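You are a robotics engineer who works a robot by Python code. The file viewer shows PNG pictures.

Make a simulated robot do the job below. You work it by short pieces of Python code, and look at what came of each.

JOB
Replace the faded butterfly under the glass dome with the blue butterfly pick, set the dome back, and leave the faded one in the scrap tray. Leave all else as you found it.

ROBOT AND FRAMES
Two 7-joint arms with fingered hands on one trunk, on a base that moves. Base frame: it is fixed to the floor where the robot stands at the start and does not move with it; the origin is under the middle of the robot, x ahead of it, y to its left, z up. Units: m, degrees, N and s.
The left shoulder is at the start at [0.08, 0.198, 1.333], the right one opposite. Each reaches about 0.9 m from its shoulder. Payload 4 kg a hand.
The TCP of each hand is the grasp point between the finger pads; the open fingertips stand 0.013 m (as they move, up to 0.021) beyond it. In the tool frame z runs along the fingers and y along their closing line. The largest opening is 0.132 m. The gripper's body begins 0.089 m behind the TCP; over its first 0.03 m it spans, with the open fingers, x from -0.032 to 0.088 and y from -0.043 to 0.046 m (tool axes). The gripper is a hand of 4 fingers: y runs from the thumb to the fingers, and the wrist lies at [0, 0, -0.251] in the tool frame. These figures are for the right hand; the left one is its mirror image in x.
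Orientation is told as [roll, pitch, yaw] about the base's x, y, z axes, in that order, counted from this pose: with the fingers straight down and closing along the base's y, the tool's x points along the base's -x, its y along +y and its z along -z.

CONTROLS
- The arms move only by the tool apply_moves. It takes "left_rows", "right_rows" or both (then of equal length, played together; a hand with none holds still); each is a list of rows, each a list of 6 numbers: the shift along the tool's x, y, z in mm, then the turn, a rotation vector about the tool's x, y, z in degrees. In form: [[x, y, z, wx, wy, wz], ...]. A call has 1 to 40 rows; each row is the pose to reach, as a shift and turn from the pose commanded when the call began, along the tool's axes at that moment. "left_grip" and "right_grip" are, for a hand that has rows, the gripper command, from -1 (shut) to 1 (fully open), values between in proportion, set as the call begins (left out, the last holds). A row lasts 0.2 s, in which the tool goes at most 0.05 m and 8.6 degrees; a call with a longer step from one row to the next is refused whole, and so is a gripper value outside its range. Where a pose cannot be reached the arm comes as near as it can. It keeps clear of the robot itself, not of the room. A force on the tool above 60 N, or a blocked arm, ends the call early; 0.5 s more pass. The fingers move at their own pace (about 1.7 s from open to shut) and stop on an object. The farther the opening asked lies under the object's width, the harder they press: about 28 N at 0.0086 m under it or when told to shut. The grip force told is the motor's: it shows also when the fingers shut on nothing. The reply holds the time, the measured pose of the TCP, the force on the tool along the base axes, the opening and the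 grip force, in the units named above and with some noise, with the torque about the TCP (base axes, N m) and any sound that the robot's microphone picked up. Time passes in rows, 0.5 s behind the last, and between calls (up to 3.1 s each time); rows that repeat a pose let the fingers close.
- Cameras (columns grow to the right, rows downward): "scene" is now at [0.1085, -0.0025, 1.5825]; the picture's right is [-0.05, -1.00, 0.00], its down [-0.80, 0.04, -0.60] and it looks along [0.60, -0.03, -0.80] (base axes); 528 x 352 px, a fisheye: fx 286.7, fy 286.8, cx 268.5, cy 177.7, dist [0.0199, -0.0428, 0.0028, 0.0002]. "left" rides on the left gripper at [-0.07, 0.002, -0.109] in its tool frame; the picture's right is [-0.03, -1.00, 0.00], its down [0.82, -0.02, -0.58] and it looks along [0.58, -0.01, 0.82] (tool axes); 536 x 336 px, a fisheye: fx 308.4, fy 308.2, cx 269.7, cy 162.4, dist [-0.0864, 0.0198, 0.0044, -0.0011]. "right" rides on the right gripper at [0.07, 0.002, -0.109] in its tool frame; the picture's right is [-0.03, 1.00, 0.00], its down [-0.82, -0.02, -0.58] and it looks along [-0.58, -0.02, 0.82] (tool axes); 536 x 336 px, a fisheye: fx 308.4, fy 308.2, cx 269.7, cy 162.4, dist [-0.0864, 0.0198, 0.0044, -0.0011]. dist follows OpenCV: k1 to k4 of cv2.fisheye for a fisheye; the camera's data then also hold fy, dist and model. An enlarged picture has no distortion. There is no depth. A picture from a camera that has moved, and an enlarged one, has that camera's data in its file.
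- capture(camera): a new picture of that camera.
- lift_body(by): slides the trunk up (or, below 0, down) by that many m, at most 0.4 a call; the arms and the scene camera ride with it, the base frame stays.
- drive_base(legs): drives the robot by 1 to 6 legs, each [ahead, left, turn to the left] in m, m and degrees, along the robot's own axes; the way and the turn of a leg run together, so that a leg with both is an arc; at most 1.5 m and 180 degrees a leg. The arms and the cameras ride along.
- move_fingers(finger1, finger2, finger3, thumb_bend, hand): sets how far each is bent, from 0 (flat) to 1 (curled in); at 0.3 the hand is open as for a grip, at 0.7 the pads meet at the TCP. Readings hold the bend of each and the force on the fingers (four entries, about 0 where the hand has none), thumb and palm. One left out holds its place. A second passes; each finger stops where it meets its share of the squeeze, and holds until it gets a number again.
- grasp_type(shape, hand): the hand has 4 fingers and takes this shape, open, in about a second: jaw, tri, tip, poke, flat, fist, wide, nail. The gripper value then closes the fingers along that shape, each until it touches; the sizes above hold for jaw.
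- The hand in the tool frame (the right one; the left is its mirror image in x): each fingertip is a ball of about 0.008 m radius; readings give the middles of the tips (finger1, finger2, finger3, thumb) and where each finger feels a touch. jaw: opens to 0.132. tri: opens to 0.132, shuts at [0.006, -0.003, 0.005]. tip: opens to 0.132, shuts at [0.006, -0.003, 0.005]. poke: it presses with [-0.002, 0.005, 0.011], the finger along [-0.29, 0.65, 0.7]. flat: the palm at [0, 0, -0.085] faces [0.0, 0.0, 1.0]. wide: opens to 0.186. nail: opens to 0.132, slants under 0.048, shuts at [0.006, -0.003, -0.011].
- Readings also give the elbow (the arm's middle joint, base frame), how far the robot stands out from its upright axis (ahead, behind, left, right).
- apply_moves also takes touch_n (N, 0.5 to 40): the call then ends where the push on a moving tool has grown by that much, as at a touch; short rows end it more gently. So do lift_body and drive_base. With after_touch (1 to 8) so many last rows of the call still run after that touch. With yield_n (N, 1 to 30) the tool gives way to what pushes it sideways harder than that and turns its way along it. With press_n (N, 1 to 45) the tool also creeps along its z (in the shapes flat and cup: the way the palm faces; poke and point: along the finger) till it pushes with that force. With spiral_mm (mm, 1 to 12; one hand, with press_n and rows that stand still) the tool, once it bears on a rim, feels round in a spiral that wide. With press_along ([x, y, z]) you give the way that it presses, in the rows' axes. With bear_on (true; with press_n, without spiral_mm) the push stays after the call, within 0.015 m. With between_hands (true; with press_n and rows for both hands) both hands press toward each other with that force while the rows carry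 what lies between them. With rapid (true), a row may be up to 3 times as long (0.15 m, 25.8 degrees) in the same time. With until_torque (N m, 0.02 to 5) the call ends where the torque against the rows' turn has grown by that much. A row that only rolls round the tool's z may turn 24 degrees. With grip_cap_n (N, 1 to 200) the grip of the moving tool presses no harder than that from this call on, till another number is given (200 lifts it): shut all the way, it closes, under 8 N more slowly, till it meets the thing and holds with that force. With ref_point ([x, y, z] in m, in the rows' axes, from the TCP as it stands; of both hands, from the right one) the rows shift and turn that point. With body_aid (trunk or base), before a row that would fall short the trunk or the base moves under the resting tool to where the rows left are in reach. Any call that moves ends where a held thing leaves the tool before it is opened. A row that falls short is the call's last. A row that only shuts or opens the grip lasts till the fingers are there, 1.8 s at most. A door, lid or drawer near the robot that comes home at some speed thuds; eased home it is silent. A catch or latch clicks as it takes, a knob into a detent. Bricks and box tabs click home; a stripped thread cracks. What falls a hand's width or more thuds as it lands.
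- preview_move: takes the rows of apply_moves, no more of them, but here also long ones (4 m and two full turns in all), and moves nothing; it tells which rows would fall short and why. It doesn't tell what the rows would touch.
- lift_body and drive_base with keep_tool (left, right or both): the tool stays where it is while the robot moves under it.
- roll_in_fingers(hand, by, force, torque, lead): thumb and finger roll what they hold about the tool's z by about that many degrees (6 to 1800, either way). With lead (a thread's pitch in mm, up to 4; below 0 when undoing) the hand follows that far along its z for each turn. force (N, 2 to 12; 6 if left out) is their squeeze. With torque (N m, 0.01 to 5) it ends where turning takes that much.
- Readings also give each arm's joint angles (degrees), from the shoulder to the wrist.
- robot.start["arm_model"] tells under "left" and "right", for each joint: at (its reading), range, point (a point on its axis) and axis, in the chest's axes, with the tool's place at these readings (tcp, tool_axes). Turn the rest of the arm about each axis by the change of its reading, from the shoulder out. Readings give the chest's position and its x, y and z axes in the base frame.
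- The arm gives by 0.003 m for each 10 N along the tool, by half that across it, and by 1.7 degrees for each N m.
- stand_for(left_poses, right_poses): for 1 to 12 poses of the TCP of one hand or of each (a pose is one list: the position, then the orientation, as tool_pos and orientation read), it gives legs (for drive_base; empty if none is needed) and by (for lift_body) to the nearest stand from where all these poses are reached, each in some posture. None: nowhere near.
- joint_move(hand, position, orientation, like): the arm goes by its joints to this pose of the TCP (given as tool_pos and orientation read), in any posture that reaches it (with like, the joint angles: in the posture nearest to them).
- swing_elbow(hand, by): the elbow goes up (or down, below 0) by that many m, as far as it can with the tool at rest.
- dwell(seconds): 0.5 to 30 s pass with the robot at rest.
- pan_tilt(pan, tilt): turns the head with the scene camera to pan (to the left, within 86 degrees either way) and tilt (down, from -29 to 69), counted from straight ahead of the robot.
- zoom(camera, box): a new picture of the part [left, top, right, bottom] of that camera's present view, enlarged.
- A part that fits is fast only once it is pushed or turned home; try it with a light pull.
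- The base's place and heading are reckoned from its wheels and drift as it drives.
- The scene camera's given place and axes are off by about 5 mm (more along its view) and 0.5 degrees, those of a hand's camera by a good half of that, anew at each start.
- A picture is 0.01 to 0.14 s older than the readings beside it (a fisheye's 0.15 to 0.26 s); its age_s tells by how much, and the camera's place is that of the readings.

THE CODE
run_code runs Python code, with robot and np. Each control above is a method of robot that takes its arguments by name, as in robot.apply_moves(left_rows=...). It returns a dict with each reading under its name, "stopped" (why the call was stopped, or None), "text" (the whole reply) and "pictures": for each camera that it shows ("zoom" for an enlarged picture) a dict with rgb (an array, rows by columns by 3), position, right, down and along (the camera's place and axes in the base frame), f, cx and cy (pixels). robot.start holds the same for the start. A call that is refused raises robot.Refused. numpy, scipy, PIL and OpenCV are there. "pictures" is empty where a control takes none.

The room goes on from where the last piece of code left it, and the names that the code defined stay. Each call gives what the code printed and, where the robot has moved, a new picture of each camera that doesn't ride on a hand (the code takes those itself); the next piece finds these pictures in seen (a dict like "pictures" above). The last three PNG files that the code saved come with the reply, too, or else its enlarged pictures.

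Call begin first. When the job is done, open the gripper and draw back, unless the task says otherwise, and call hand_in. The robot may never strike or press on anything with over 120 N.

Request:
begin()

```text
The code runs in /workdir/runs/start0.
clock: 0.0
left_tool_pos: [0.4601, 0.5416, 1.085]
left_orientation: [-0.1, 0.0, 0.0]
left_force: [-0.1, 0.9, -0.5]
left_ft_torque: [0.01, 0.02, -0.01]
left_width: 0.132
left_finger_force: 0.1
left_shape: jaw
left_bend: [0.3, 0.3, 0.3, 0.3]
left_finger forces: [0.0, 0.0, 0.0, 0.0, 0.1, 0.0]
left_fingertips: [[-0.0181, 0.0737, 0.0051], [0.0178, 0.0741, 0.0052], [0.0184, -0.0738, 0.0051], [-0.0186, -0.074, 0.0054]]
left_joint angles: [42.2, 22.4, 85.9, 2.3, 56.4, -143.3, 104.2]
left_elbow: [0.2354, 0.34, 1.2635]
right_tool_pos: [0.3587, -0.1491, 0.9866]
right_orientation: [0.0, 0.0, -0.1]
right_force: [-0.8, 0.2, 0.0]
right_ft_torque: [-0.02, 0.03, -0.01]
right_width: 0.1316
right_finger_force: 0.1
right_shape: jaw
right_bend: [0.3, 0.3, 0.3, 0.3]
right_finger forces: [0.0, 0.0, 0.0, 0.0, 0.0, 0.1]
right_fingertips: [[0.0179, 0.0744, 0.0048], [-0.0176, 0.0738, 0.0049], [-0.0178, -0.0739, 0.0049], [0.0184, -0.0742, 0.0046]]
right_joint angles: [-9.8, -54.8, 93.0, 79.9, 105.8, 163.9, 25.7]
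right_elbow: [0.0762, -0.1989, 1.1292]
trunk travel left (down, up): [-0.742, 0.098]
robot x, y, heading: [-0.0037, -0.0019, 0.1]
stands out: [0.555, 0.275, 0.625, 0.281]
chest position: [0.0026, 0.0015, 1.3326]
chest axes: [[1.0, 0.0, -0.0016], [0.0, 1.0, -0.0011], [0.0016, 0.0011, 1.0]]
head pan, tilt: [-3.1, 53.2]
at 0 s; pictures: scene
```

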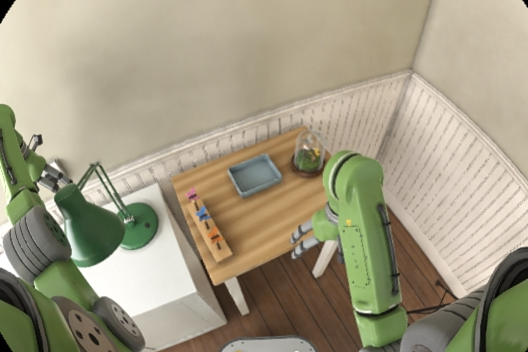

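```python
from PIL import Image
import json
def save(p,name,scale=1):
    im=Image.fromarray(np.asarray(p['rgb']).astype(np.uint8))
    if scale!=1: im=im.resize((int(im.width*scale),int(im.height*scale)),Image.LANCZOS)
    im.save(name)
def info(p): return {k:(np.round(v,4).tolist() if not isinstance(v,str) else v) for k,v in p.items() if k!='rgb'}
print(robot.start.keys())
print(info(robot.start['pictures']['scene']))
z1=robot.zoom(camera='scene',box=[160,110,350,290]); save(z1['pictures']['zoom'],'a.png'); print(info(z1['pictures']['zoom']), z1['pictures']['zoom']['rgb'].shape)
z2=robot.zoom(camera='scene',box=[275,120,345,190]); save(z2['pictures']['zoom'],'b.png')
z3=robot.zoom(camera='scene',box=[170,175,250,265]); save(z3['pictures']['zoom'],'c.png')
print(robot.start['arm_model'])
```

```text
dict_keys(['stopped', 'text', 'clock', 'left_tool_pos', 'left_orientation', 'left_force', 'left_ft_torque', 'left_width', 'left_finger_force', 'left_shape', 'left_bend', 'left_finger forces', 'left_fingertips', 'left_joint angles', 'left_elbow', 'right_tool_pos', 'right_orientation', 'right_force', 'right_ft_torque', 'right_width', 'right_finger_force', 'right_shape', 'right_bend', 'right_finger forces', 'right_fingertips', 'right_joint angles', 'right_elbow', 'trunk travel left (down, up)', 'robot x, y, heading', 'stands out', 'chest position', 'chest axes', 'head pan, tilt', 'pictures', 'arm_model'])
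{'position': [0.1085, -0.0025, 1.5825], 'right': [-0.0549, -0.9985, 0.0012], 'down': [-0.8008, 0.0434, -0.5974], 'along': [0.5965, -0.0337, -0.8019], 'f': 286.7, 'cx': 268.5, 'cy': 177.7, 'fy': 286.8, 'dist': [0.0199, -0.0428, 0.0028, 0.0002], 'model': 'fisheye', 'age_s': 0.183}
{'position': [0.1085, -0.0025, 1.5825], 'right': [-0.0549, -0.9985, 0.0012], 'down': [-0.8008, 0.0434, -0.5974], 'along': [0.5965, -0.0337, -0.8019], 'f': 725.6, 'cx': 304.3, 'cy': 197.8, 'age_s': 0.183} (528, 528, 3)
{'left': {'at': [42.18, 22.37, 85.92, 2.28, 56.44, -143.26, 104.25], 'range': [[-107.0, 107.0], [-66.0, 124.0], [-26.0, 95.0], [2.0, 147.0], [-164.0, 164.0], [-164.0, 164.0], [-172.0, 172.0]], 'point': [[0.0777, 0.196, 0.1005], [0.0779, 0.1961, 0.0005], [0.1255, 0.2392, -0.1547], [0.2351, 0.3386, -0.0675], [0.3123, 0.4084, -0.0668], [0.4561, 0.5388, 0.0065], [0.4563, 0.5389, -0.0635]], 'axis': [[-0.0016, -0.0011, 1.0], [0.6714, -0.7411, 0.0003], [0.6714, -0.7411, 0.0003], [0.6714, -0.7411, 0.0003], [-0.6933, -0.6283, -0.353], [-0.2142, -0.8399, 0.4987], [-0.0022, -0.0011, 1.0]], 'slides': [False, False, False, False, False, False, False], 'tcp': [0.4567, 0.5391, -0.2449], 'tool_axes': [[-1.0, 0.0, -0.0022], [0.0, 1.0, 0.0011], [0.0022, 0.0011, -1.0]]}, 'right': {'at': [-9.82, -54.81, 93.04, 79.88, 105.83, 163.87, 25.67], 'range': [[-107.0, 107.0], [-66.0, 124.0], [-26.0, 95.0], [2.0, 147.0], [-164.0, 164.0], [-164.0, 164.0], [-172.0, 172.0]], 'point': [[0.0777, -0.1991, 0.1001], [0.0779, -0.199, 0.0001], [-0.0572, -0.2223, -0.097], [0.0732, -0.1996, -0.2064], [0.1748, -0.182, -0.192], [0.355, -0.1509, -0.0939], [0.3552, -0.1508, -0.1639]], 'axis': [[0.0016, 0.0011, -1.0], [0.1706, -0.9853, -0.0008], [0.1706, -0.9853, -0.0008], [0.1706, -0.9853, -0.0008], [0.8684, 0.15, 0.4727], [0.7819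, 0.3755, -0.4976], [0.0026, 0.0014, -1.0]], 'slides': [False, False, False, False, False, False, False], 'tcp': [0.3557, -0.1505, -0.3452], 'tool_axes': [[-1.0, 0.0003, -0.0026], [0.0003, 1.0, 0.0014], [0.0026, 0.0014, -1.0]]}}
at 0 s; pictures: a.png, b.png, c.png
```

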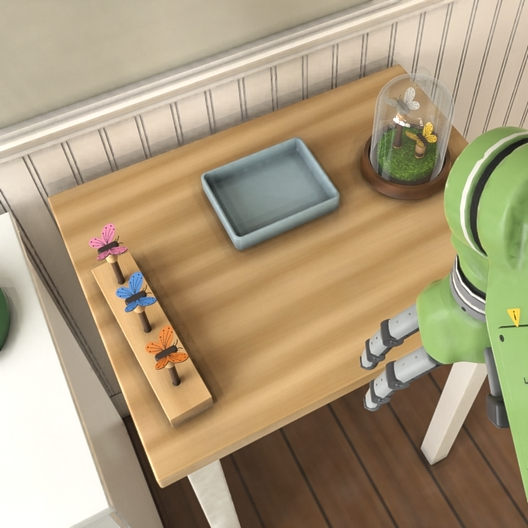

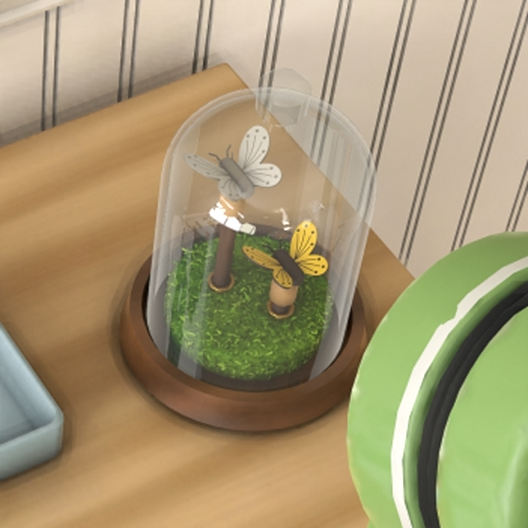

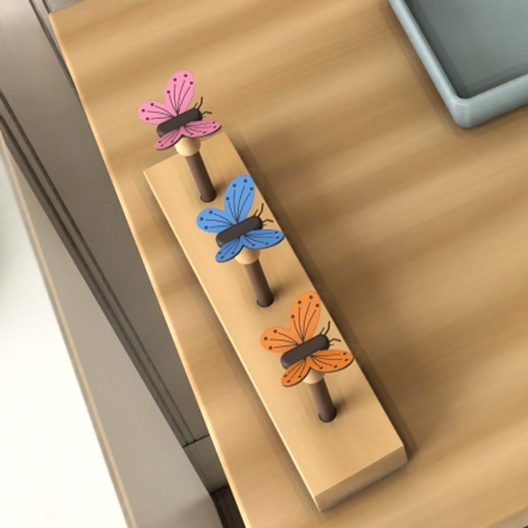

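```python
import cv2
from scipy.spatial.transform import Rotation as Rot
np.set_printoptions(precision=4,suppress=True,linewidth=150)
def ray(p,u,v):
    x=(u-p['cx'])/p['f']; y=(v-p['cy'])/p.get('fy',p['f'])
    if p.get('model')=='fisheye':
        k=p['dist']; td=np.hypot(x,y); t=td
        for i in range(30):
            fv=t*(1+k[0]*t**2+k[1]*t**4+k[2]*t**6+k[3]*t**8)-td
            d=1+3*k[0]*t**2+5*k[1]*t**4+7*k[2]*t**6+9*k[3]*t**8
            t-=fv/d
        s=np.sin(t)/max(td,1e-9); c=np.array([x*s,y*s,np.cos(t)])
    else: c=np.array([x,y,1.])
    d=c[0]*np.array(p['right'])+c[1]*np.array(p['down'])+c[2]*np.array(p['along'])
    return np.array(p['position']),d/np.linalg.norm(d)
def proj(p,X):
    X=np.array(X,float)-np.array(p['position'])
    c=np.array([X@np.array(p['right']),X@np.array(p['down']),X@np.array(p['along'])])
    if p.get('model')=='fisheye':
        k=p['dist']; r=np.hypot(c[0],c[1]); t=np.arctan2(r,c[2])
        td=t*(1+k[0]*t**2+k[1]*t**4+k[2]*t**6+k[3]*t**8)
        x,y=c[0]*td/r,c[1]*td/r
    else: x,y=c[0]/c[2],c[1]/c[2]
    return np.array([p['cx']+p['f']*x,p['cy']+p.get('fy',p['f'])*y])
def onz(p,u,v,z):
    o,d=ray(p,u,v); return o+d*(z-o[2])/d[2]
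def tri(obs):
    A=np.zeros((3,3));b=np.zeros(3);rs=[]
    for p,u,v in obs:
        o,d=ray(p,u,v);M=np.eye(3)-np.outer(d,d);A+=M;b+=M@o;rs.append((o,M))
    X=np.linalg.solve(A,b)
    return X,[round(float(np.linalg.norm(M@(X-o)))*1000,1) for o,M in rs]
R0=np.array([[-1,0,0],[0,1,0],[0,0,-1.]])
def ori2R(o): return Rot.from_euler('xyz',o,degrees=True).as_matrix()@R0
def R2ori(R): return Rot.from_matrix(R@R0.T).as_euler('xyz',degrees=True)
S0=robot.start['pictures']['scene']
Z1=z1['pictures']['zoom'];Z2=z2['pictures']['zoom'];Z3=z3['pictures']['zoom']
cr=robot.capture(camera='right'); cl=robot.capture(camera='left')
print(cr.keys())
R1=cr['pictures']['right'];L1=cl['pictures']['left']
save(R1,'a.png',2);save(L1,'b.png',2)
print(info(R1));print(info(L1))
for z in (0.6,0.7,0.75):
    print(z,[onz(Z1,*uv,z) for uv in [(50,197),(162,484),(399,65)]])
```

```text
dict_keys(['stopped', 'text', 'taken', 'pictures'])
{'position': [0.2874, -0.1447, 1.0952], 'right': [0.0242, 0.9997, -0.0009], 'down': [0.816, -0.0191, 0.5779], 'along': [0.5777, -0.0147, -0.8161], 'f': 308.4, 'cx': 269.7, 'cy': 162.4, 'fy': 308.2, 'dist': [-0.0864, 0.0198, 0.0044, -0.0011], 'model': 'fisheye', 'age_s': 0.232}
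{'position': [0.5306, 0.5437, 1.1932], 'right': [0.0253, -0.9997, 0.0004], 'down': [-0.8152, -0.0205, 0.5788], 'along': [-0.5786, -0.0149, -0.8155], 'f': 308.4, 'cx': 269.7, 'cy': 162.4, 'fy': 308.2, 'dist': [-0.0864, 0.0198, 0.0044, -0.0011], 'model': 'fisheye', 'age_s': 0.215}
0.6 [array([0.8642, 0.385 , 0.6   ]), array([0.3844, 0.1672, 0.6   ]), array([ 1.1527, -0.2465,  0.6   ])]
0.7 [array([0.7873, 0.3456, 0.7   ]), array([0.3563, 0.1499, 0.7   ]), array([ 1.0464, -0.2217,  0.7   ])]
0.75 [array([0.7488, 0.3259, 0.75  ]), array([0.3423, 0.1413, 0.75  ]), array([ 0.9933, -0.2093,  0.75  ])]
at 0 s; pictures: a.png, b.png
```

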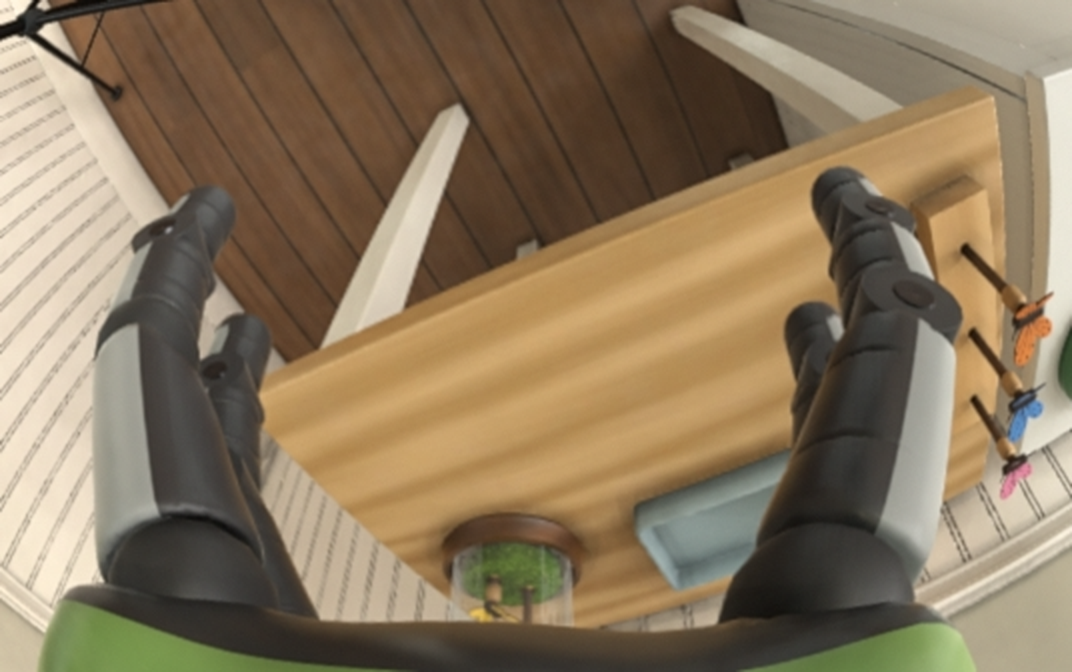

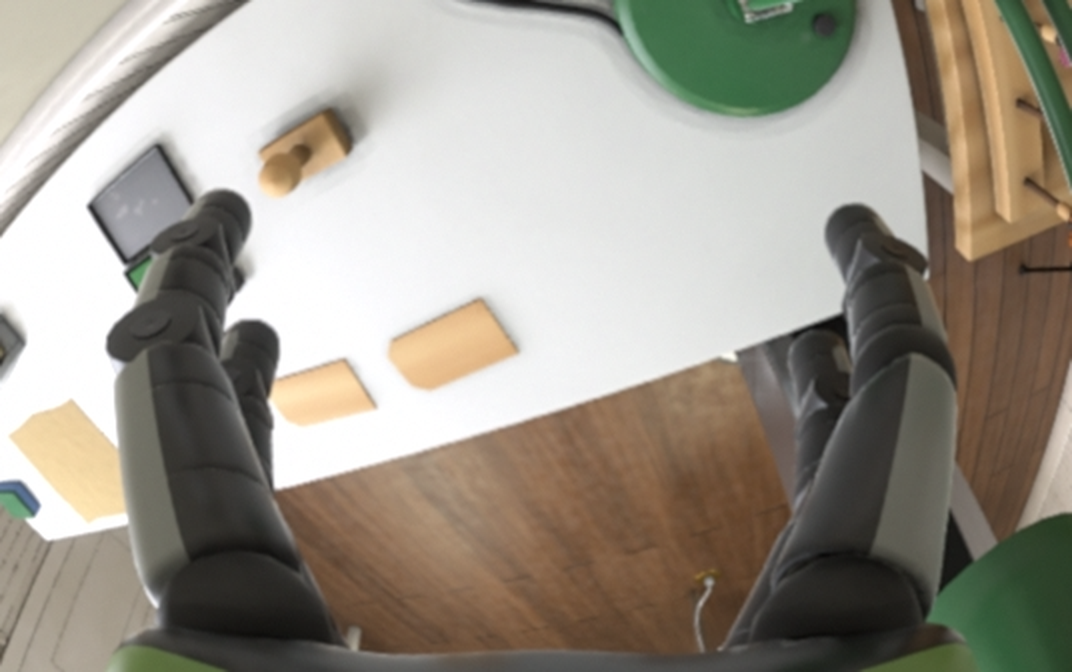

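```python
print('corner',tri([(Z1,161,482),(R1,993/2,95/2)]))
print('orange',tri([(Z3,326,417),(R1,966/2,248/2)]))
print('blue',tri([(Z3,265,302),(R1,974/2,333/2)]))
print('pink',tri([(Z3,208,198),(R1,976/2,399/2)]))
print('faded',tri([(Z2,222,283),(R1,528/2,590/2)]))
print('yellow',tri([(Z2,281,309),(R1,492/2,580/2)]))
pt=robot.pan_tilt(pan=0,tilt=40)
print(pt['pictures'].keys())
for i,(pan,tilt) in enumerate([(55,40),(-55,40),(0,69)]):
    r=robot.pan_tilt(pan=pan,tilt=tilt); c=robot.capture(camera='scene'); save(c['pictures']['scene'],'abc'[i]+'.png',2)
    globals()['SP%d'%i]=c['pictures']['scene']
r=robot.pan_tilt(pan=0,tilt=53)
```

```text
corner (array([0.3313, 0.1344, 0.7964]), [0.0, 0.0])
orange (array([0.4298, 0.1209, 0.8184]), [0.4, 0.4])
blue (array([0.4947, 0.1559, 0.8216]), [0.5, 0.5])
pink (array([0.5592, 0.1919, 0.823 ]), [0.4, 0.4])
faded (array([ 0.7488, -0.1658,  0.8324]), [0.1, 0.1])
yellow (array([ 0.7304, -0.1939,  0.8327]), [0.9, 0.9])
dict_keys([])
at 8 s; pictures: scene, a.png, b.png, c.png
```

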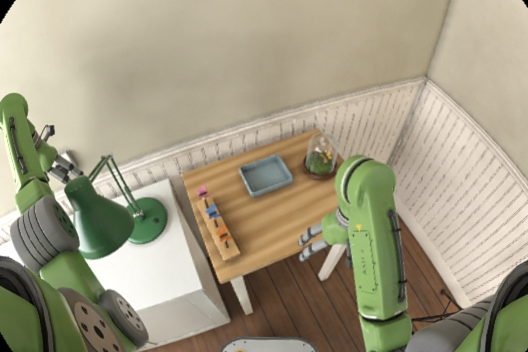

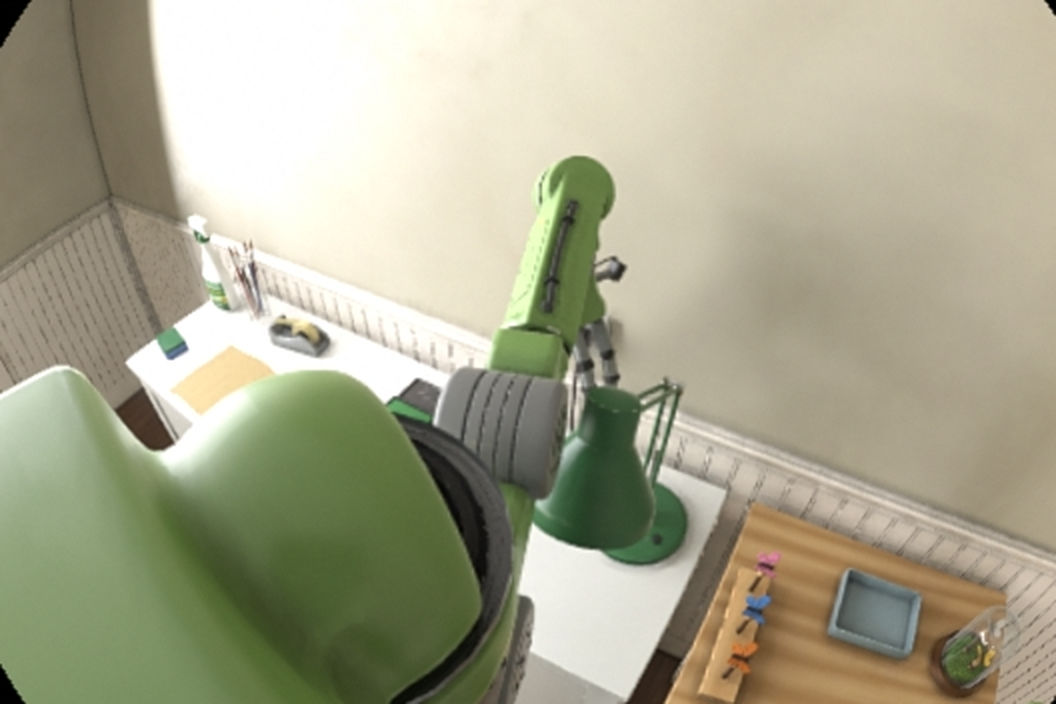

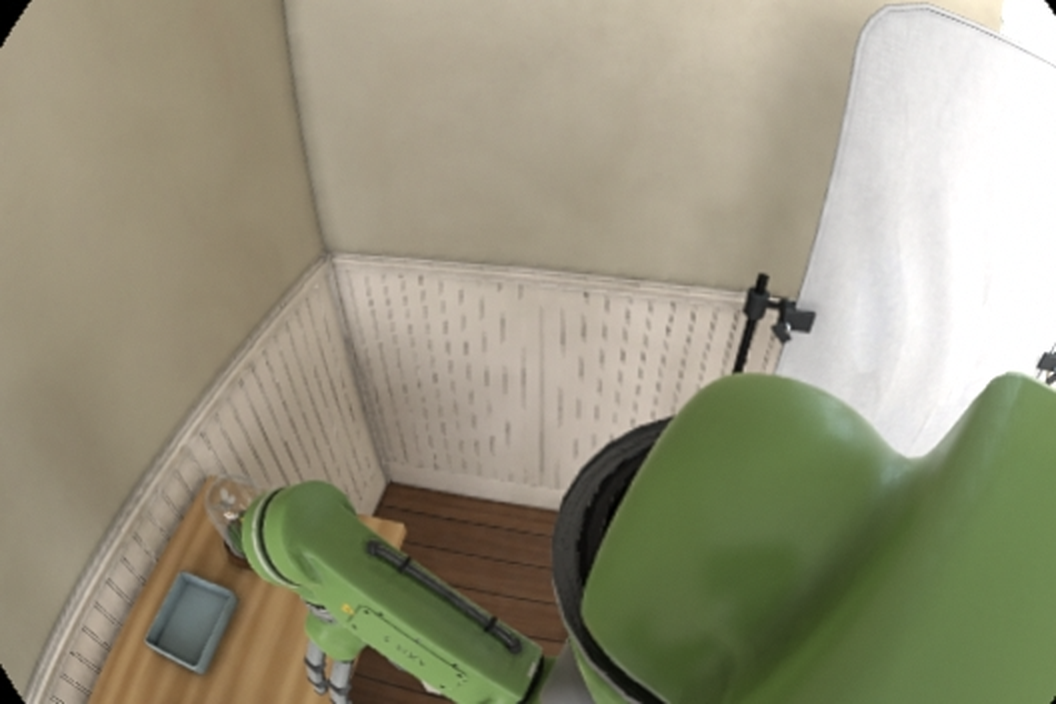

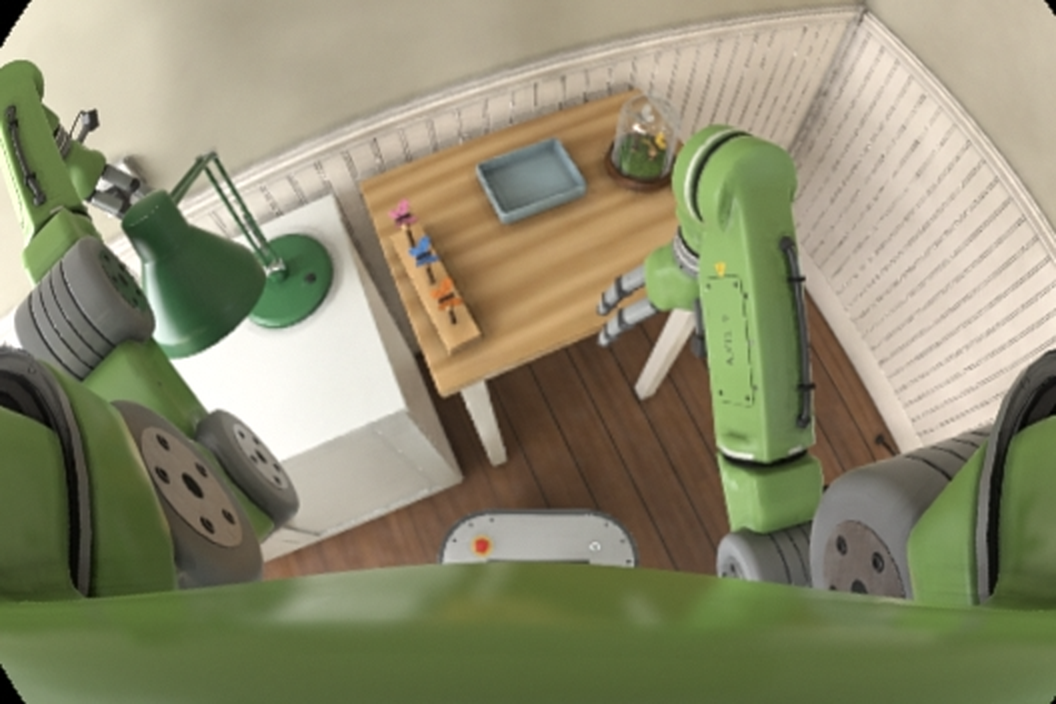

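```python
for p in (SP0,SP1,SP2): print(info(p))
print('lampcap',tri([(SP0,613/2,402/2),(SP2,147/2,207/2),(S0,67,191)]))
print('lamp elbow',tri([(SP0,673/2,383/2),(SP2,208/2,156/2),(S0,96,164)]))
print('lamp switch',tri([(SP0,657/2,540/2),(SP2,310/2,276/2),(L1,825/2,25/2)]))
zt=0.797
for n,uv in dict(nl=(161,482),fl=(50,197),fr=(399,65)).items(): print(n,onz(Z1,*uv,zt))
print('nr',onz(R1,262/2,392/2,zt), onz(SP1,404/2,524/2,zt))
print('tray',[onz(Z1,*uv,zt+0.025) for uv in [(201,178),(298,137),(341,197),(238,242)]])
print('desk',[onz(SP2,u/2,v/2,0.83) for u,v in [(331,195),(407,410),(265,470)]])
print('room corner',onz(SP1,390/2,482/2,0), onz(SP1,555/2,510/2,0))
print('base front',onz(SP2,540/2,512/2,0.25),onz(SP2,540/2,512/2,0.35))
print('tripod',onz(SP2,882/2,440/2,0),onz(R1,118/2,92/2,0),onz(R1,25/2,22/2,0.2))
print('legs',onz(SP2,497/2,463/2,0),onz(SP2,643/2,397/2,0))
```

```text
{'position': [0.0829, 0.0737, 1.6015], 'right': [0.82, -0.5724, -0.0007], 'down': [-0.3687, -0.5273, -0.7655], 'along': [0.4378, 0.628, -0.6434], 'f': 286.7, 'cx': 268.5, 'cy': 177.7, 'fy': 286.8, 'dist': [0.0199, -0.0428, 0.0028, 0.0002], 'model': 'fisheye', 'age_s': 0.198}
{'position': [0.083, -0.0702, 1.6017], 'right': [-0.8184, -0.5746, 0.0019], 'down': [-0.3701, 0.5246, -0.7667], 'along': [0.4395, -0.6282, -0.642], 'f': 286.7, 'cx': 268.5, 'cy': 177.7, 'fy': 286.8, 'dist': [0.0199, -0.0428, 0.0028, 0.0002], 'model': 'fisheye', 'age_s': 0.205}
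{'position': [0.0899, 0.0017, 1.5645], 'right': [0.0014, -1.0, 0.0011], 'down': [-0.9321, -0.0017, -0.3621], 'along': [0.3621, -0.0005, -0.9321], 'f': 286.7, 'cx': 268.5, 'cy': 177.7, 'fy': 286.8, 'dist': [0.0199, -0.0428, 0.0028, 0.0002], 'model': 'fisheye', 'age_s': 0.206}
lampcap (array([0.3607, 0.3448, 1.2264]), [2.5, 1.0, 2.3])
lamp elbow (array([0.583 , 0.4505, 1.0462]), [2.7, 0.8, 1.9])
lamp switch (array([0.5102, 0.3563, 0.8196]), [1.8, 1.6, 2.4])
nl [0.3311 0.1343 0.797 ]
fl [0.7127 0.3073 0.797 ]
fr [ 0.9433 -0.1976  0.797 ]
nr [ 0.5526 -0.3493  0.797 ] [ 0.5633 -0.3699  0.797 ]
tray [array([0.7145, 0.1013, 0.822 ]), array([ 0.7802, -0.0315,  0.822 ]), array([ 0.6729, -0.0825,  0.822 ]), array([0.6099, 0.0521, 0.822 ])]
desk [array([0.6614, 0.3452, 0.83  ]), array([0.2959, 0.1767, 0.83  ]), array([0.2041, 0.3783, 0.83  ])]
room corner [ 1.2038 -0.7654 -0.    ] [ 0.6667 -1.012  -0.    ]
base front [ 0.219  -0.0064  0.25  ] [ 0.2091 -0.0057  0.35  ]
tripod [ 0.4132 -1.089   0.    ] [ 0.4169 -1.0706  0.    ] [ 0.1801 -1.1377  0.2   ]
legs [0.3789 0.1108 0.    ] [ 0.5696 -0.3049  0.    ]
at 8 s; pictures: none, as the robot has not moved
```

```python
ST={}
def upd(r,show=True,keys=None):
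    ST.update({k:v for k,v in r.items() if k not in('pictures','text')})
    if show:
        print('stopped:',r.get('stopped'),'| t',r.get('clock'))
        for h in (keys or ['left','right']):
            if h+'_tool_pos' in r: print(' ',h,r[h+'_tool_pos'],r[h+'_orientation'],'F',r[h+'_force'],'w',r[h+'_width'],'gf',r[h+'_finger_force'],'J',r[h+'_joint angles'],'el',r[h+'_elbow'])
        if 'robot x, y, heading' in r: print('  base',r['robot x, y, heading'],'chest',r['chest position'])
        for k in r:
            if 'sound' in k or 'heard' in k: print('  ',k,r[k])
    return r
r=upd(robot.lift_body(by=0.09))
print(r['text'])
for i,(pan,tilt) in enumerate([(86,35),(-86,35),(45,55)]):
    robot.pan_tilt(pan=pan,tilt=tilt); c=robot.capture(camera='scene'); save(c['pictures']['scene'],'abc'[i]+'.png',2)
    globals()['SQ%d'%i]=c['pictures']['scene']
```

```text
stopped: None | t 9.5
  left [0.461, 0.5419, 1.1738] [-0.1, 0.0, 0.0] F [0.4, -0.1, -0.1] w 0.132 gf 0.1 J [42.2, 23.1, 86.2, 1.2, 56.2, -143.0, 104.0] el [0.2357, 0.3388, 1.3545]
  right [0.359, -0.1478, 1.0762] [-0.1, 0.1, -0.1] F [0.2, -0.3, -0.6] w 0.1316 gf 0.2 J [-10.0, -55.3, 94.2, 79.3, 105.5, 164.2, 25.5] el [0.0735, -0.2003, 1.2135]
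  base [-0.0037, -0.0019, 0.1] chest [0.0016, 0.0016, 1.4188]
clock: 9.5
left_tool_pos: [0.461, 0.5419, 1.1738]
left_orientation: [-0.1, 0.0, 0.0]
left_force: [0.4, -0.1, -0.1]
left_ft_torque: [0.03, 0.0, 0.02]
left_width: 0.132
left_finger_force: 0.1
left_shape: jaw
left_bend: [0.3, 0.3, 0.3, 0.3]
left_finger forces: [0.1, 0.1, 0.0, 0.0, 0.0, 0.1]
left_fingertips: [[-0.0181, 0.0737, 0.0051], [0.0178, 0.0741, 0.0052], [0.0184, -0.0738, 0.0051], [-0.0186, -0.074, 0.0054]]
left_joint angles: [42.2, 23.1, 86.2, 1.2, 56.2, -143.0, 104.0]
left_elbow: [0.2357, 0.3388, 1.3545]
right_tool_pos: [0.359, -0.1478, 1.0762]
right_orientation: [-0.1, 0.1, -0.1]
right_force: [0.2, -0.3, -0.6]
right_ft_torque: [-0.01, 0.02, 0.0]
right_width: 0.1316
right_finger_force: 0.2
right_shape: jaw
right_bend: [0.3, 0.3, 0.3, 0.3]
right_finger forces: [0.0, 0.0, 0.0, 0.1, 0.0, 0.0]
right_fingertips: [[0.0179, 0.0744, 0.0048], [-0.0176, 0.0738, 0.0049], [-0.0178, -0.0739, 0.0049], [0.0184, -0.0742, 0.0046]]
right_joint angles: [-10.0, -55.3, 94.2, 79.3, 105.5, 164.2, 25.5]
right_elbow: [0.0735, -0.2003, 1.2135]
trunk travel left (down, up): [-0.832, 0.008]
robot x, y, heading: [-0.0037, -0.0019, 0.1]
stands out: [0.555, 0.275, 0.625, 0.281]
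chest position: [0.0016, 0.0016, 1.4188]
chest axes: [[1.0, 0.0, -0.0016], [0.0, 1.0, -0.0011], [0.0016, 0.0011, 1.0]]
head pan, tilt: [0.1, 53.0]
at 17 s; pictures: scene, a.png, b.png, c.png
```

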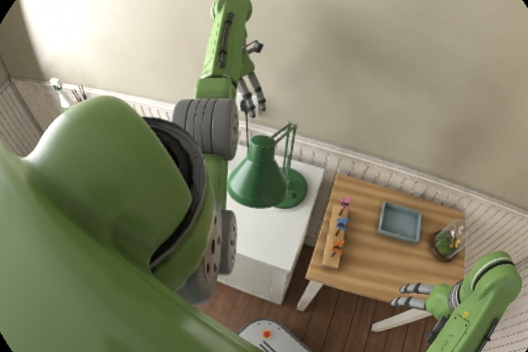

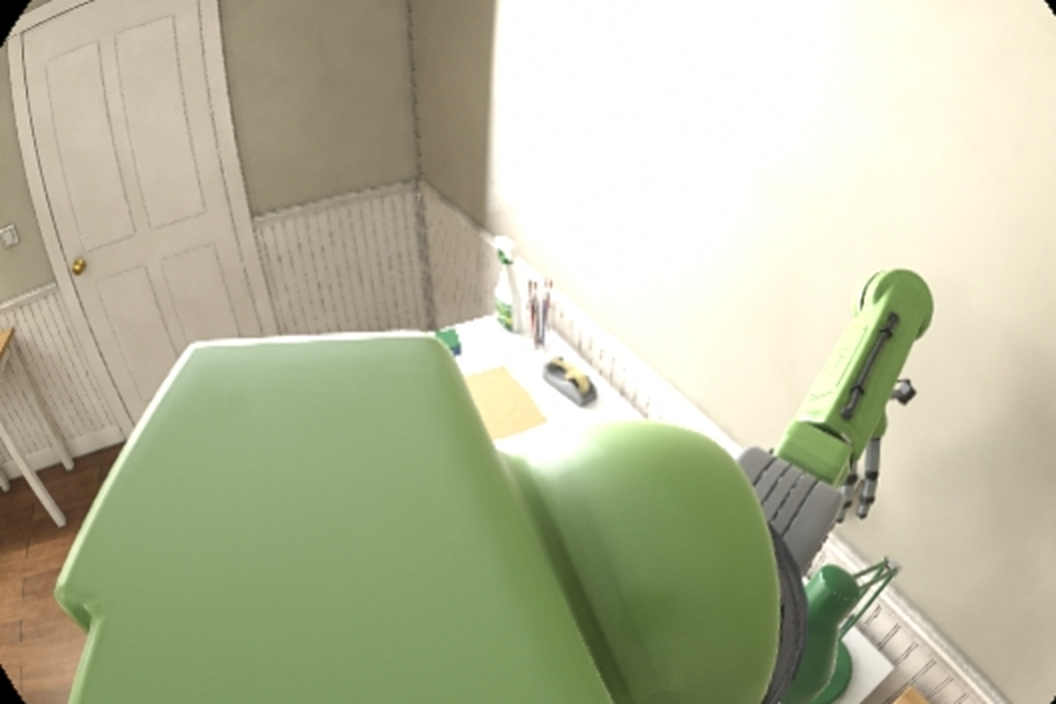

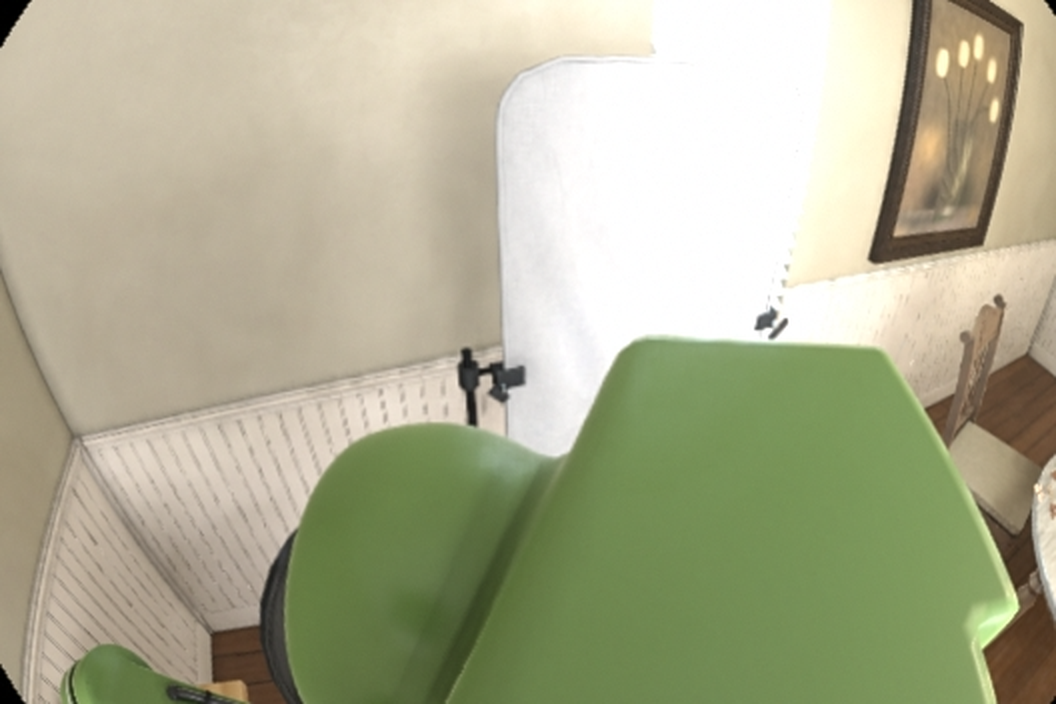

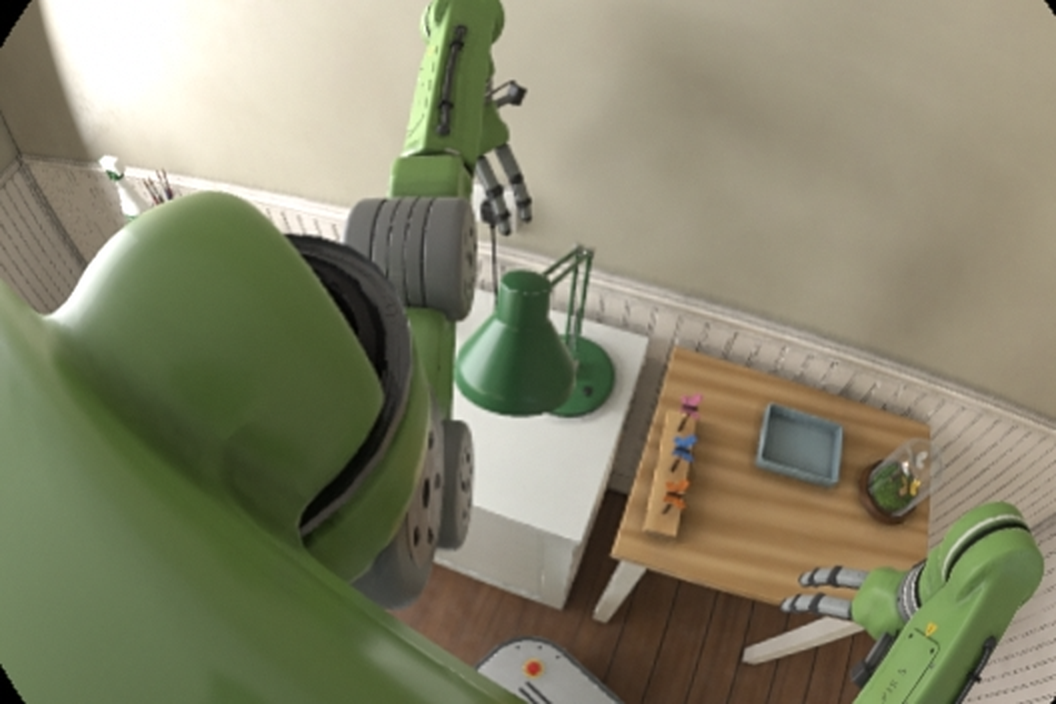

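```python
print('lampcap',tri([(SP0,613/2,402/2),(SP2,147/2,207/2),(S0,67,191),(SQ2,525/2,283/2),(SQ0,836/2,583/2)]))
r=upd(robot.drive_base(legs=[[-0.3,0,0]]))
robot.pan_tilt(pan=20,tilt=45)
```

```text
lampcap (array([0.3551, 0.3391, 1.2324]), [1.7, 1.1, 3.5, 0.9, 2.3])
stopped: None | t 19.3
  left [0.167, 0.5408, 1.1724] [-0.1, 0.4, -0.1] F [1.0, -0.2, -0.8] w 0.132 gf 0.1 J [42.1, 23.2, 86.1, 1.1, 56.4, -143.2, 104.2] el [-0.0618, 0.34, 1.3551]
  right [0.0636, -0.1499, 1.0755] [-0.1, 0.3, -0.1] F [0.7, -0.5, -1.0] w 0.1316 gf 0.0 J [-9.9, -55.2, 94.2, 79.1, 105.5, 164.2, 25.4] el [-0.2233, -0.199, 1.2146]
  base [-0.2978, 0.001, -0.2] chest [-0.2921, 0.0009, 1.4197]
at 21 s; pictures: scene
```

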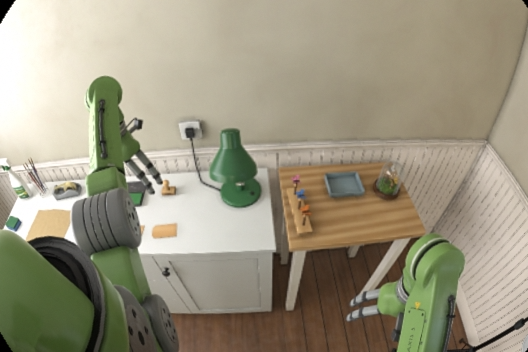

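```python
def cur(h): return np.array(ST[h+'_tool_pos']),ori2R(ST[h+'_orientation'])
def mkrows(h,wps,step=0.03,astep=6,start=None):
    p0,Rr0=start or cur(h); rows=[]; pa,Ra=p0,Rr0
    for p,R in wps:
        p=np.array(p,float) if p is not None else pa
        if R is None: R=Ra
        R=np.array(R,float)
        if R.shape==(3,): R=ori2R(R)
        rv=Rot.from_matrix(Ra.T@R).as_rotvec()
        n=max(1,int(np.ceil(np.linalg.norm(p-pa)/step-1e-6)),int(np.ceil(np.degrees(np.linalg.norm(rv))/astep-1e-6)))
        for i in range(1,n+1):
            pi=pa+(p-pa)*i/n; Ri=Ra@Rot.from_rotvec(rv*i/n).as_matrix()
            rows.append(list(Rr0.T@(pi-p0)*1000)+list(np.degrees(Rot.from_matrix(Rr0.T@Ri).as_rotvec())))
        pa,Ra=p,R
    return [[float(x) for x in r] for r in rows]
def prev(h,wps,**k):
    r=robot.preview_move(**{h+'_rows':mkrows(h,wps,**k)}); print(r['text']); return r
def mv(h,wps,step=0.03,astep=6,grip=None,hold=0,show=True,**kw):
    rows=mkrows(h,wps,step,astep); rows+= [rows[-1]]*hold
    a={h+'_rows':rows}
    if grip is not None: a[h+'_grip']=grip
    r=robot.apply_moves(**a,**kw); upd(r,show,[h]); return r
prev('left',[([0.08,0.45,1.15],None),([0.05,0.2,1.10],None)])
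```

```text
left hand would fall short: row 3, 4, 5, 6, 7, 8, 9, 10, 11, 12, 13, 14 (row 3: joint 3, 6 at its end (1 is at the shoulder); short by 0.016 m and 0.0 degrees; no clear posture reaches the last pose from here; it does with the base -0.141 m ahead and 0.141 to the left; it does with the tool turned by [11.0, -11.0, 0.0] degrees about the base axes; with body_aid the robot looks for a place from which the rows are in reach)
left fingertips at the last pose, as now bent (base frame): [[0.063, 0.272, 1.098], [0.027, 0.272, 1.098], [0.026, 0.124, 1.098], [0.062, 0.124, 1.098]]
at 21 s; pictures: scene
```

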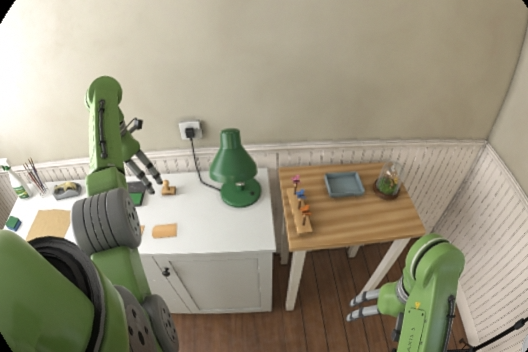

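```python
AM=robot.start['arm_model']
from scipy.optimize import least_squares
def fk(h,q,pts=False):
    m=AM[h]; R=np.eye(3); t=np.zeros(3); P=[]
    for i in range(7):
        a=np.array(m['axis'][i]);a/=np.linalg.norm(a);p=np.array(m['point'][i])
        P.append(R@p+t)
        Ri=Rot.from_rotvec(a*np.radians(q[i]-m['at'][i])).as_matrix()
        t=R@(p-Ri@p)+t; R=R@Ri
    tcp=R@np.array(m['tcp'])+t; Rt=R@np.array(m['tool_axes']).T
    return (tcp,Rt,np.array(P)) if pts else (tcp,Rt)
def chest(): return np.array(ST['chest position']),np.array(ST['chest axes']).T
def ik(h,p,R,q0=None,ch=None,margin=3,wreg=0.0002):
    c,C=ch or chest(); pl=C.T@(np.array(p)-c); Rl=C.T@R
    rg=np.array(AM[h]['range']); lo=rg[:,0]+margin; hi=rg[:,1]-margin
    q0=np.clip(np.array(q0 if q0 is not None else ST[h+'_joint angles'],float),lo+.1,hi-.1)
    def f(q):
        t,Rt=fk(h,q); return np.r_[(t-pl)*10,Rot.from_matrix(Rt.T@Rl).as_rotvec()*2,(q-q0)*wreg*0.1]
    s=least_squares(f,q0,bounds=(lo,hi),max_nfev=60); e=f(s.x)
    return s.x,np.linalg.norm(e[:3])*100,np.degrees(np.linalg.norm(e[3:6])/2)
for h in('left','right'):
    c,C=chest(); t,Rt=fk(h,ST[h+'_joint angles']); print(c+C@t,R2ori(C@Rt),ST[h+'_tool_pos'])
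prev('left',[([0.14,0.5,1.10],None),([0.1,0.35,1.05],None),([0.06,0.2,1.05],None)])
```

```text
[0.1648 0.5387 1.1743] [-0.1054  0.284  -0.172 ] [0.167, 0.5408, 1.1724]
[ 0.0619 -0.1502  1.0754] [-0.0194  0.2435 -0.0737] [0.0636, -0.1499, 1.0755]
left hand would fall short: row 11, 12, 13, 14, 15 (row 11: the arm would meet the robot's body; short by 0.017 m and 0.0 degrees; another posture of the arm reaches the last pose; with body_aid the robot looks for a place from which the rows are in reach)
left fingertips at the last pose, as now bent (base frame): [[0.073, 0.272, 1.048], [0.037, 0.272, 1.048], [0.037, 0.124, 1.048], [0.073, 0.124, 1.048]]
at 21 s; pictures: scene
```

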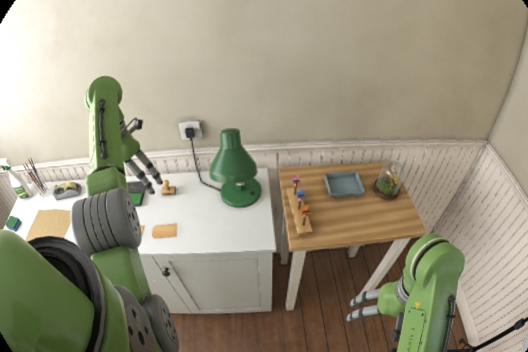

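```python
r=mv('left',[([0.13,0.5,1.13],[0,0,0]),([0.1,0.42,1.10],None)])
r=upd(robot.drive_base(legs=[[-0.12,0,0],[0,-0.45,0]]))
robot.pan_tilt(pan=20,tilt=45)
```

```text
stopped: None | t 22.5
  left [0.0948, 0.4179, 1.1019] [0.3, -0.1, -0.2] F [0.3, 0.7, 0.1] w 0.132 gf 0.1 J [35.3, -25.9, 96.0, 48.6, 74.8, -164.6, 129.5] el [-0.1391, 0.2551, 1.2397]
  base [-0.2983, 0.001, -0.2] chest [-0.2981, -0.0005, 1.4145]
stopped: None | t 26.4
  left [-0.0281, -0.0293, 1.1013] [-0.1, -0.2, -0.4] F [0.5, 0.3, -0.8] w 0.132 gf 0.1 J [35.6, -25.8, 96.2, 48.0, 75.1, -164.6, 129.4] el [-0.2648, -0.1964, 1.2407]
  right [-0.0678, -0.5992, 1.0765] [-0.2, 0.2, -0.4] F [0.2, 0.6, 0.3] w 0.1316 gf 0.0 J [-9.8, -56.0, 96.3, 78.0, 104.7, 165.0, 24.6] el [-0.3514, -0.6478, 1.2114]
  base [-0.4264, -0.4491, -0.4] chest [-0.4233, -0.4457, 1.4129]
at 27 s; pictures: scene
```

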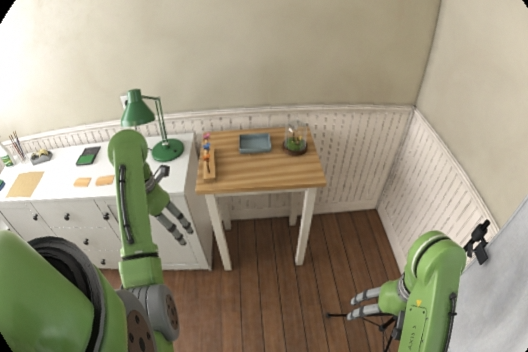

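```python
PSI=24.5
cU=np.array([np.cos(np.radians(PSI)),np.sin(np.radians(PSI)),0]); cV=np.array([-cU[1],cU[0],0]); cZ=np.array([0,0,1.])
def W(u,v,z): return u*cU+v*cV+z*cZ
def T(p): p=np.array(p); return np.array([p@cU,p@cV,p[2]])
def Rg(h,yaw,dip,flip=False):
    # yaw relative to table axis; camera on top
    a=np.radians(yaw+PSI);d=np.radians(dip)
    z=np.array([np.cos(d)*np.cos(a),np.cos(d)*np.sin(a),-np.sin(d)]); up=np.array([np.sin(d)*np.cos(a),np.sin(d)*np.sin(a),np.cos(d)])
    x=up if (h=='right')!=flip else -up
    return np.c_[x,np.cross(z,x),z]
r=upd(robot.drive_base(legs=[[0,0,24.9]]))
def chat(u,v,z,dh=0): return W(u,v,z),Rot.from_euler('z',PSI+dh,degrees=True).as_matrix()
rng=np.random.default_rng(0)
def sols(h,p,R,ch=None,n=12):
    rg=np.array(AM[h]['range']);out=[]
    for i in range(n):
        q0=np.array([0,20,40,60,0,0,0.])+rng.uniform(-1,1,7)*np.array([20,40,30,30,140,140,150])
        q,e,a=ik(h,p,R,q0,ch)
        if e<1.5 and a<1:
            m=np.min(np.minimum(q-rg[:,0],rg[:,1]-q)); out.append((round(m),np.round(q).astype(int).tolist()))
    return sorted(out,reverse=True)
import time;t0=time.time()
for cz in (1.25,1.35):
  ch=chat(-0.1,-0.35,cz)
  for h,p,R,n in [('right',W(.61,-.455,.89),Rg('right',0,20),'R faded'),('right',W(.515,-.063,.88),Rg('right',50,20),'R blue'),('right',W(.596,-.464,.97),Rg('right',0,20),'R knob side'),('left',W(.61,-.455,.89),Rg('left',-30,20),'L faded')]:
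    print(cz,n,sols(h,p,R,ch,6)[:3])
print(time.time()-t0)
```

```text
stopped: None | t 28.9
  left [-0.2401, 0.0962, 1.1016] [-0.1, -0.4, 24.3] F [-0.7, 0.4, 0.6] w 0.132 gf 0.1 J [35.7, -25.7, 96.2, 48.0, 75.2, -164.6, 129.4] el [-0.383, -0.1502, 1.2408]
  right [-0.0374, -0.4353, 1.0754] [-0.2, 0.1, 24.2] F [-0.6, 0.8, -0.6] w 0.1316 gf 0.1 J [-9.9, -56.0, 96.3, 77.9, 104.6, 165.0, 24.6] el [-0.2732, -0.5963, 1.2128]
  base [-0.4271, -0.4482, 24.0] chest [-0.4248, -0.447, 1.4135]
1.25 R faded [(19, [-13, -11, 50, 58, 145, 34, -71]), (19, [-13, -12, 52, 57, 145, 34, -71])]
1.25 R blue [(44, [-38, 19, 18, 58, 33, -31, 72]), (37, [-38, 22, 11, 63, 32, -32, 73]), (11, [-38, 9, 58, 13, -138, 18, -143])]
1.25 R knob side [(52, [-13, -6, 37, 84, -2, -55, 120]), (52, [-13, -8, 40, 82, -2, -54, 120]), (34, [-13, -18, 61, 65, -6, -47, 121])]
1.25 L faded [(55, [-23, 8, 31, 57, 22, -32, 83]), (51, [-23, 6, 36, 53, 22, -30, 82]), (44, [-23, 3, 44, 46, 23, -28, 80])]
1.35 R faded [(33, [-13, 8, 7, 71, -31, -24, 136]), (33, [-13, 4, 17, 64, -34, -23, 139]), (33, [-13, 0, 27, 56, 131, 21, -49])]
1.35 R blue [(27, [-38, 31, 1, 42, 71, -14, 22]), (27, [-38, 31, 1, 41, 72, -14, 22]), (15, [-38, 37, -11, 49, 68, -14, 26])]
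1.35 R knob side [(41, [-13, 1, 15, 85, -11, -39, 123]), (18, [-13, -12, 43, 64, 146, 33, -72]), (18, [-13, -14, 47, 61, 146, 32, -70])]
1.35 L faded [(34, [-23, 14, 26, 36, 47, -11, 46]), (29, [-23, 13, 31, 31, 55, -9, 38]), (19, [-23, 16, 20, 42, -145, 12, -133])]
18.583123683929443
at 29 s; pictures: scene
```

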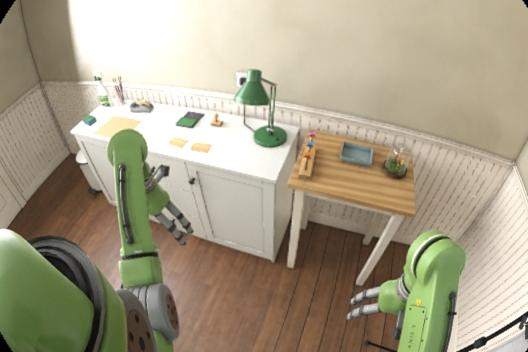

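```python
c,C=chest(); print(T(c))
def jm(h,p,R,like):
    q,e,a=ik(h,p,R,like); print('ik',q,e,a)
    r=robot.joint_move(hand=h,position=[float(x) for x in p],orientation=[float(x) for x in R2ori(R)],like=[float(x) for x in q]); return upd(r,True,[h])
cu,cv,cz=T(c)
try: jm('right',W(cu+0.58,cv-0.2,1.10),Rg('right',0,35),[0,-25,40,90,0,-55,120])
except robot.Refused as e: print(e)
try: jm('left',W(cu+0.58,cv+0.2,1.10),Rg('left',0,35),[0,-25,40,90,0,-55,60])
except robot.Refused as e: print(e)
robot.pan_tilt(pan=0,tilt=45)
```

```text
[-0.5719 -0.2306  1.4135]
ik [ -0.1522 -29.699   51.8185  97.2117  21.436  -75.9194 111.2185] 3.58872232240215e-05 2.3432136294725487e-05
stopped: None | t 34.6
  right [0.1853, -0.3886, 1.0989] [-0.4, 54.9, -155.8] F [-0.2, -0.2, -0.5] w 0.1317 gf 0.1 J [-0.1, -31.4, 54.0, 96.4, 21.5, -75.6, 111.2] el [-0.2606, -0.5916, 1.1296]
  base [-0.4271, -0.4482, 24.0] chest [-0.4239, -0.4477, 1.4132]
ik [  1.2825 -32.9071  56.2639  94.65    21.6843 -74.2497 109.7584] 4.937416621603858e-05 3.346693388089955e-05
stopped: None | t 37.6
  left [0.0186, -0.0232, 1.0995] [-0.2, -54.9, 24.6] F [-0.2, 0.2, 0.1] w 0.132 gf 0.0 J [1.3, -36.8, 63.0, 91.5, 21.7, -73.9, 109.6] el [-0.43, -0.2314, 1.1336]
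  base [-0.4271, -0.4483, 24.0] chest [-0.4229, -0.4487, 1.4047]
at 39 s; pictures: scene
```

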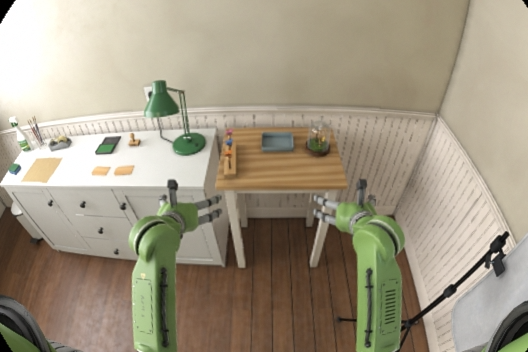

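```python
r=upd(robot.drive_base(legs=[[0,-0.13,0],[0.42,0,0]]))
print(T(chest()[0]))
robot.pan_tilt(pan=0,tilt=42)
def cap(c): return robot.capture(camera=c)['pictures'][c]
def zm(c,box): return robot.zoom(camera=c,box=[int(round(b)) for b in box])['pictures']['zoom']
def zat(c,X,half=35,p=None):
    p=p or cap(c); u,v=proj(p,X); H,Wd=p['rgb'].shape[:2]
    u=np.clip(u,half,Wd-half);v=np.clip(v,half,H-half)
    return zm(c,[u-half,v-half,u+half,v+half])
R2=cap('right');L2=cap('left');save(R2,'a.png',2);save(L2,'b.png',2)
```

```text
stopped: None | t 42.8
  left [0.4488, 0.0266, 1.101] [-0.1, -55.0, 24.8] F [-0.2, 0.7, 0.5] w 0.132 gf 0.1 J [1.3, -36.9, 63.0, 91.6, 21.7, -74.0, 109.6] el [0.0048, -0.1829, 1.1358]
  right [0.6172, -0.3371, 1.1011] [0.0, 55.0, -155.0] F [0.8, 0.7, 0.0] w 0.1317 gf 0.1 J [-0.2, -33.2, 57.9, 94.9, 21.5, -76.3, 111.2] el [0.1738, -0.5427, 1.13]
  base [0.0108, -0.3983, 24.3] chest [0.0077, -0.3999, 1.4046]
[-0.1588 -0.3671  1.4046]
at 44 s; pictures: scene, a.png, b.png
```

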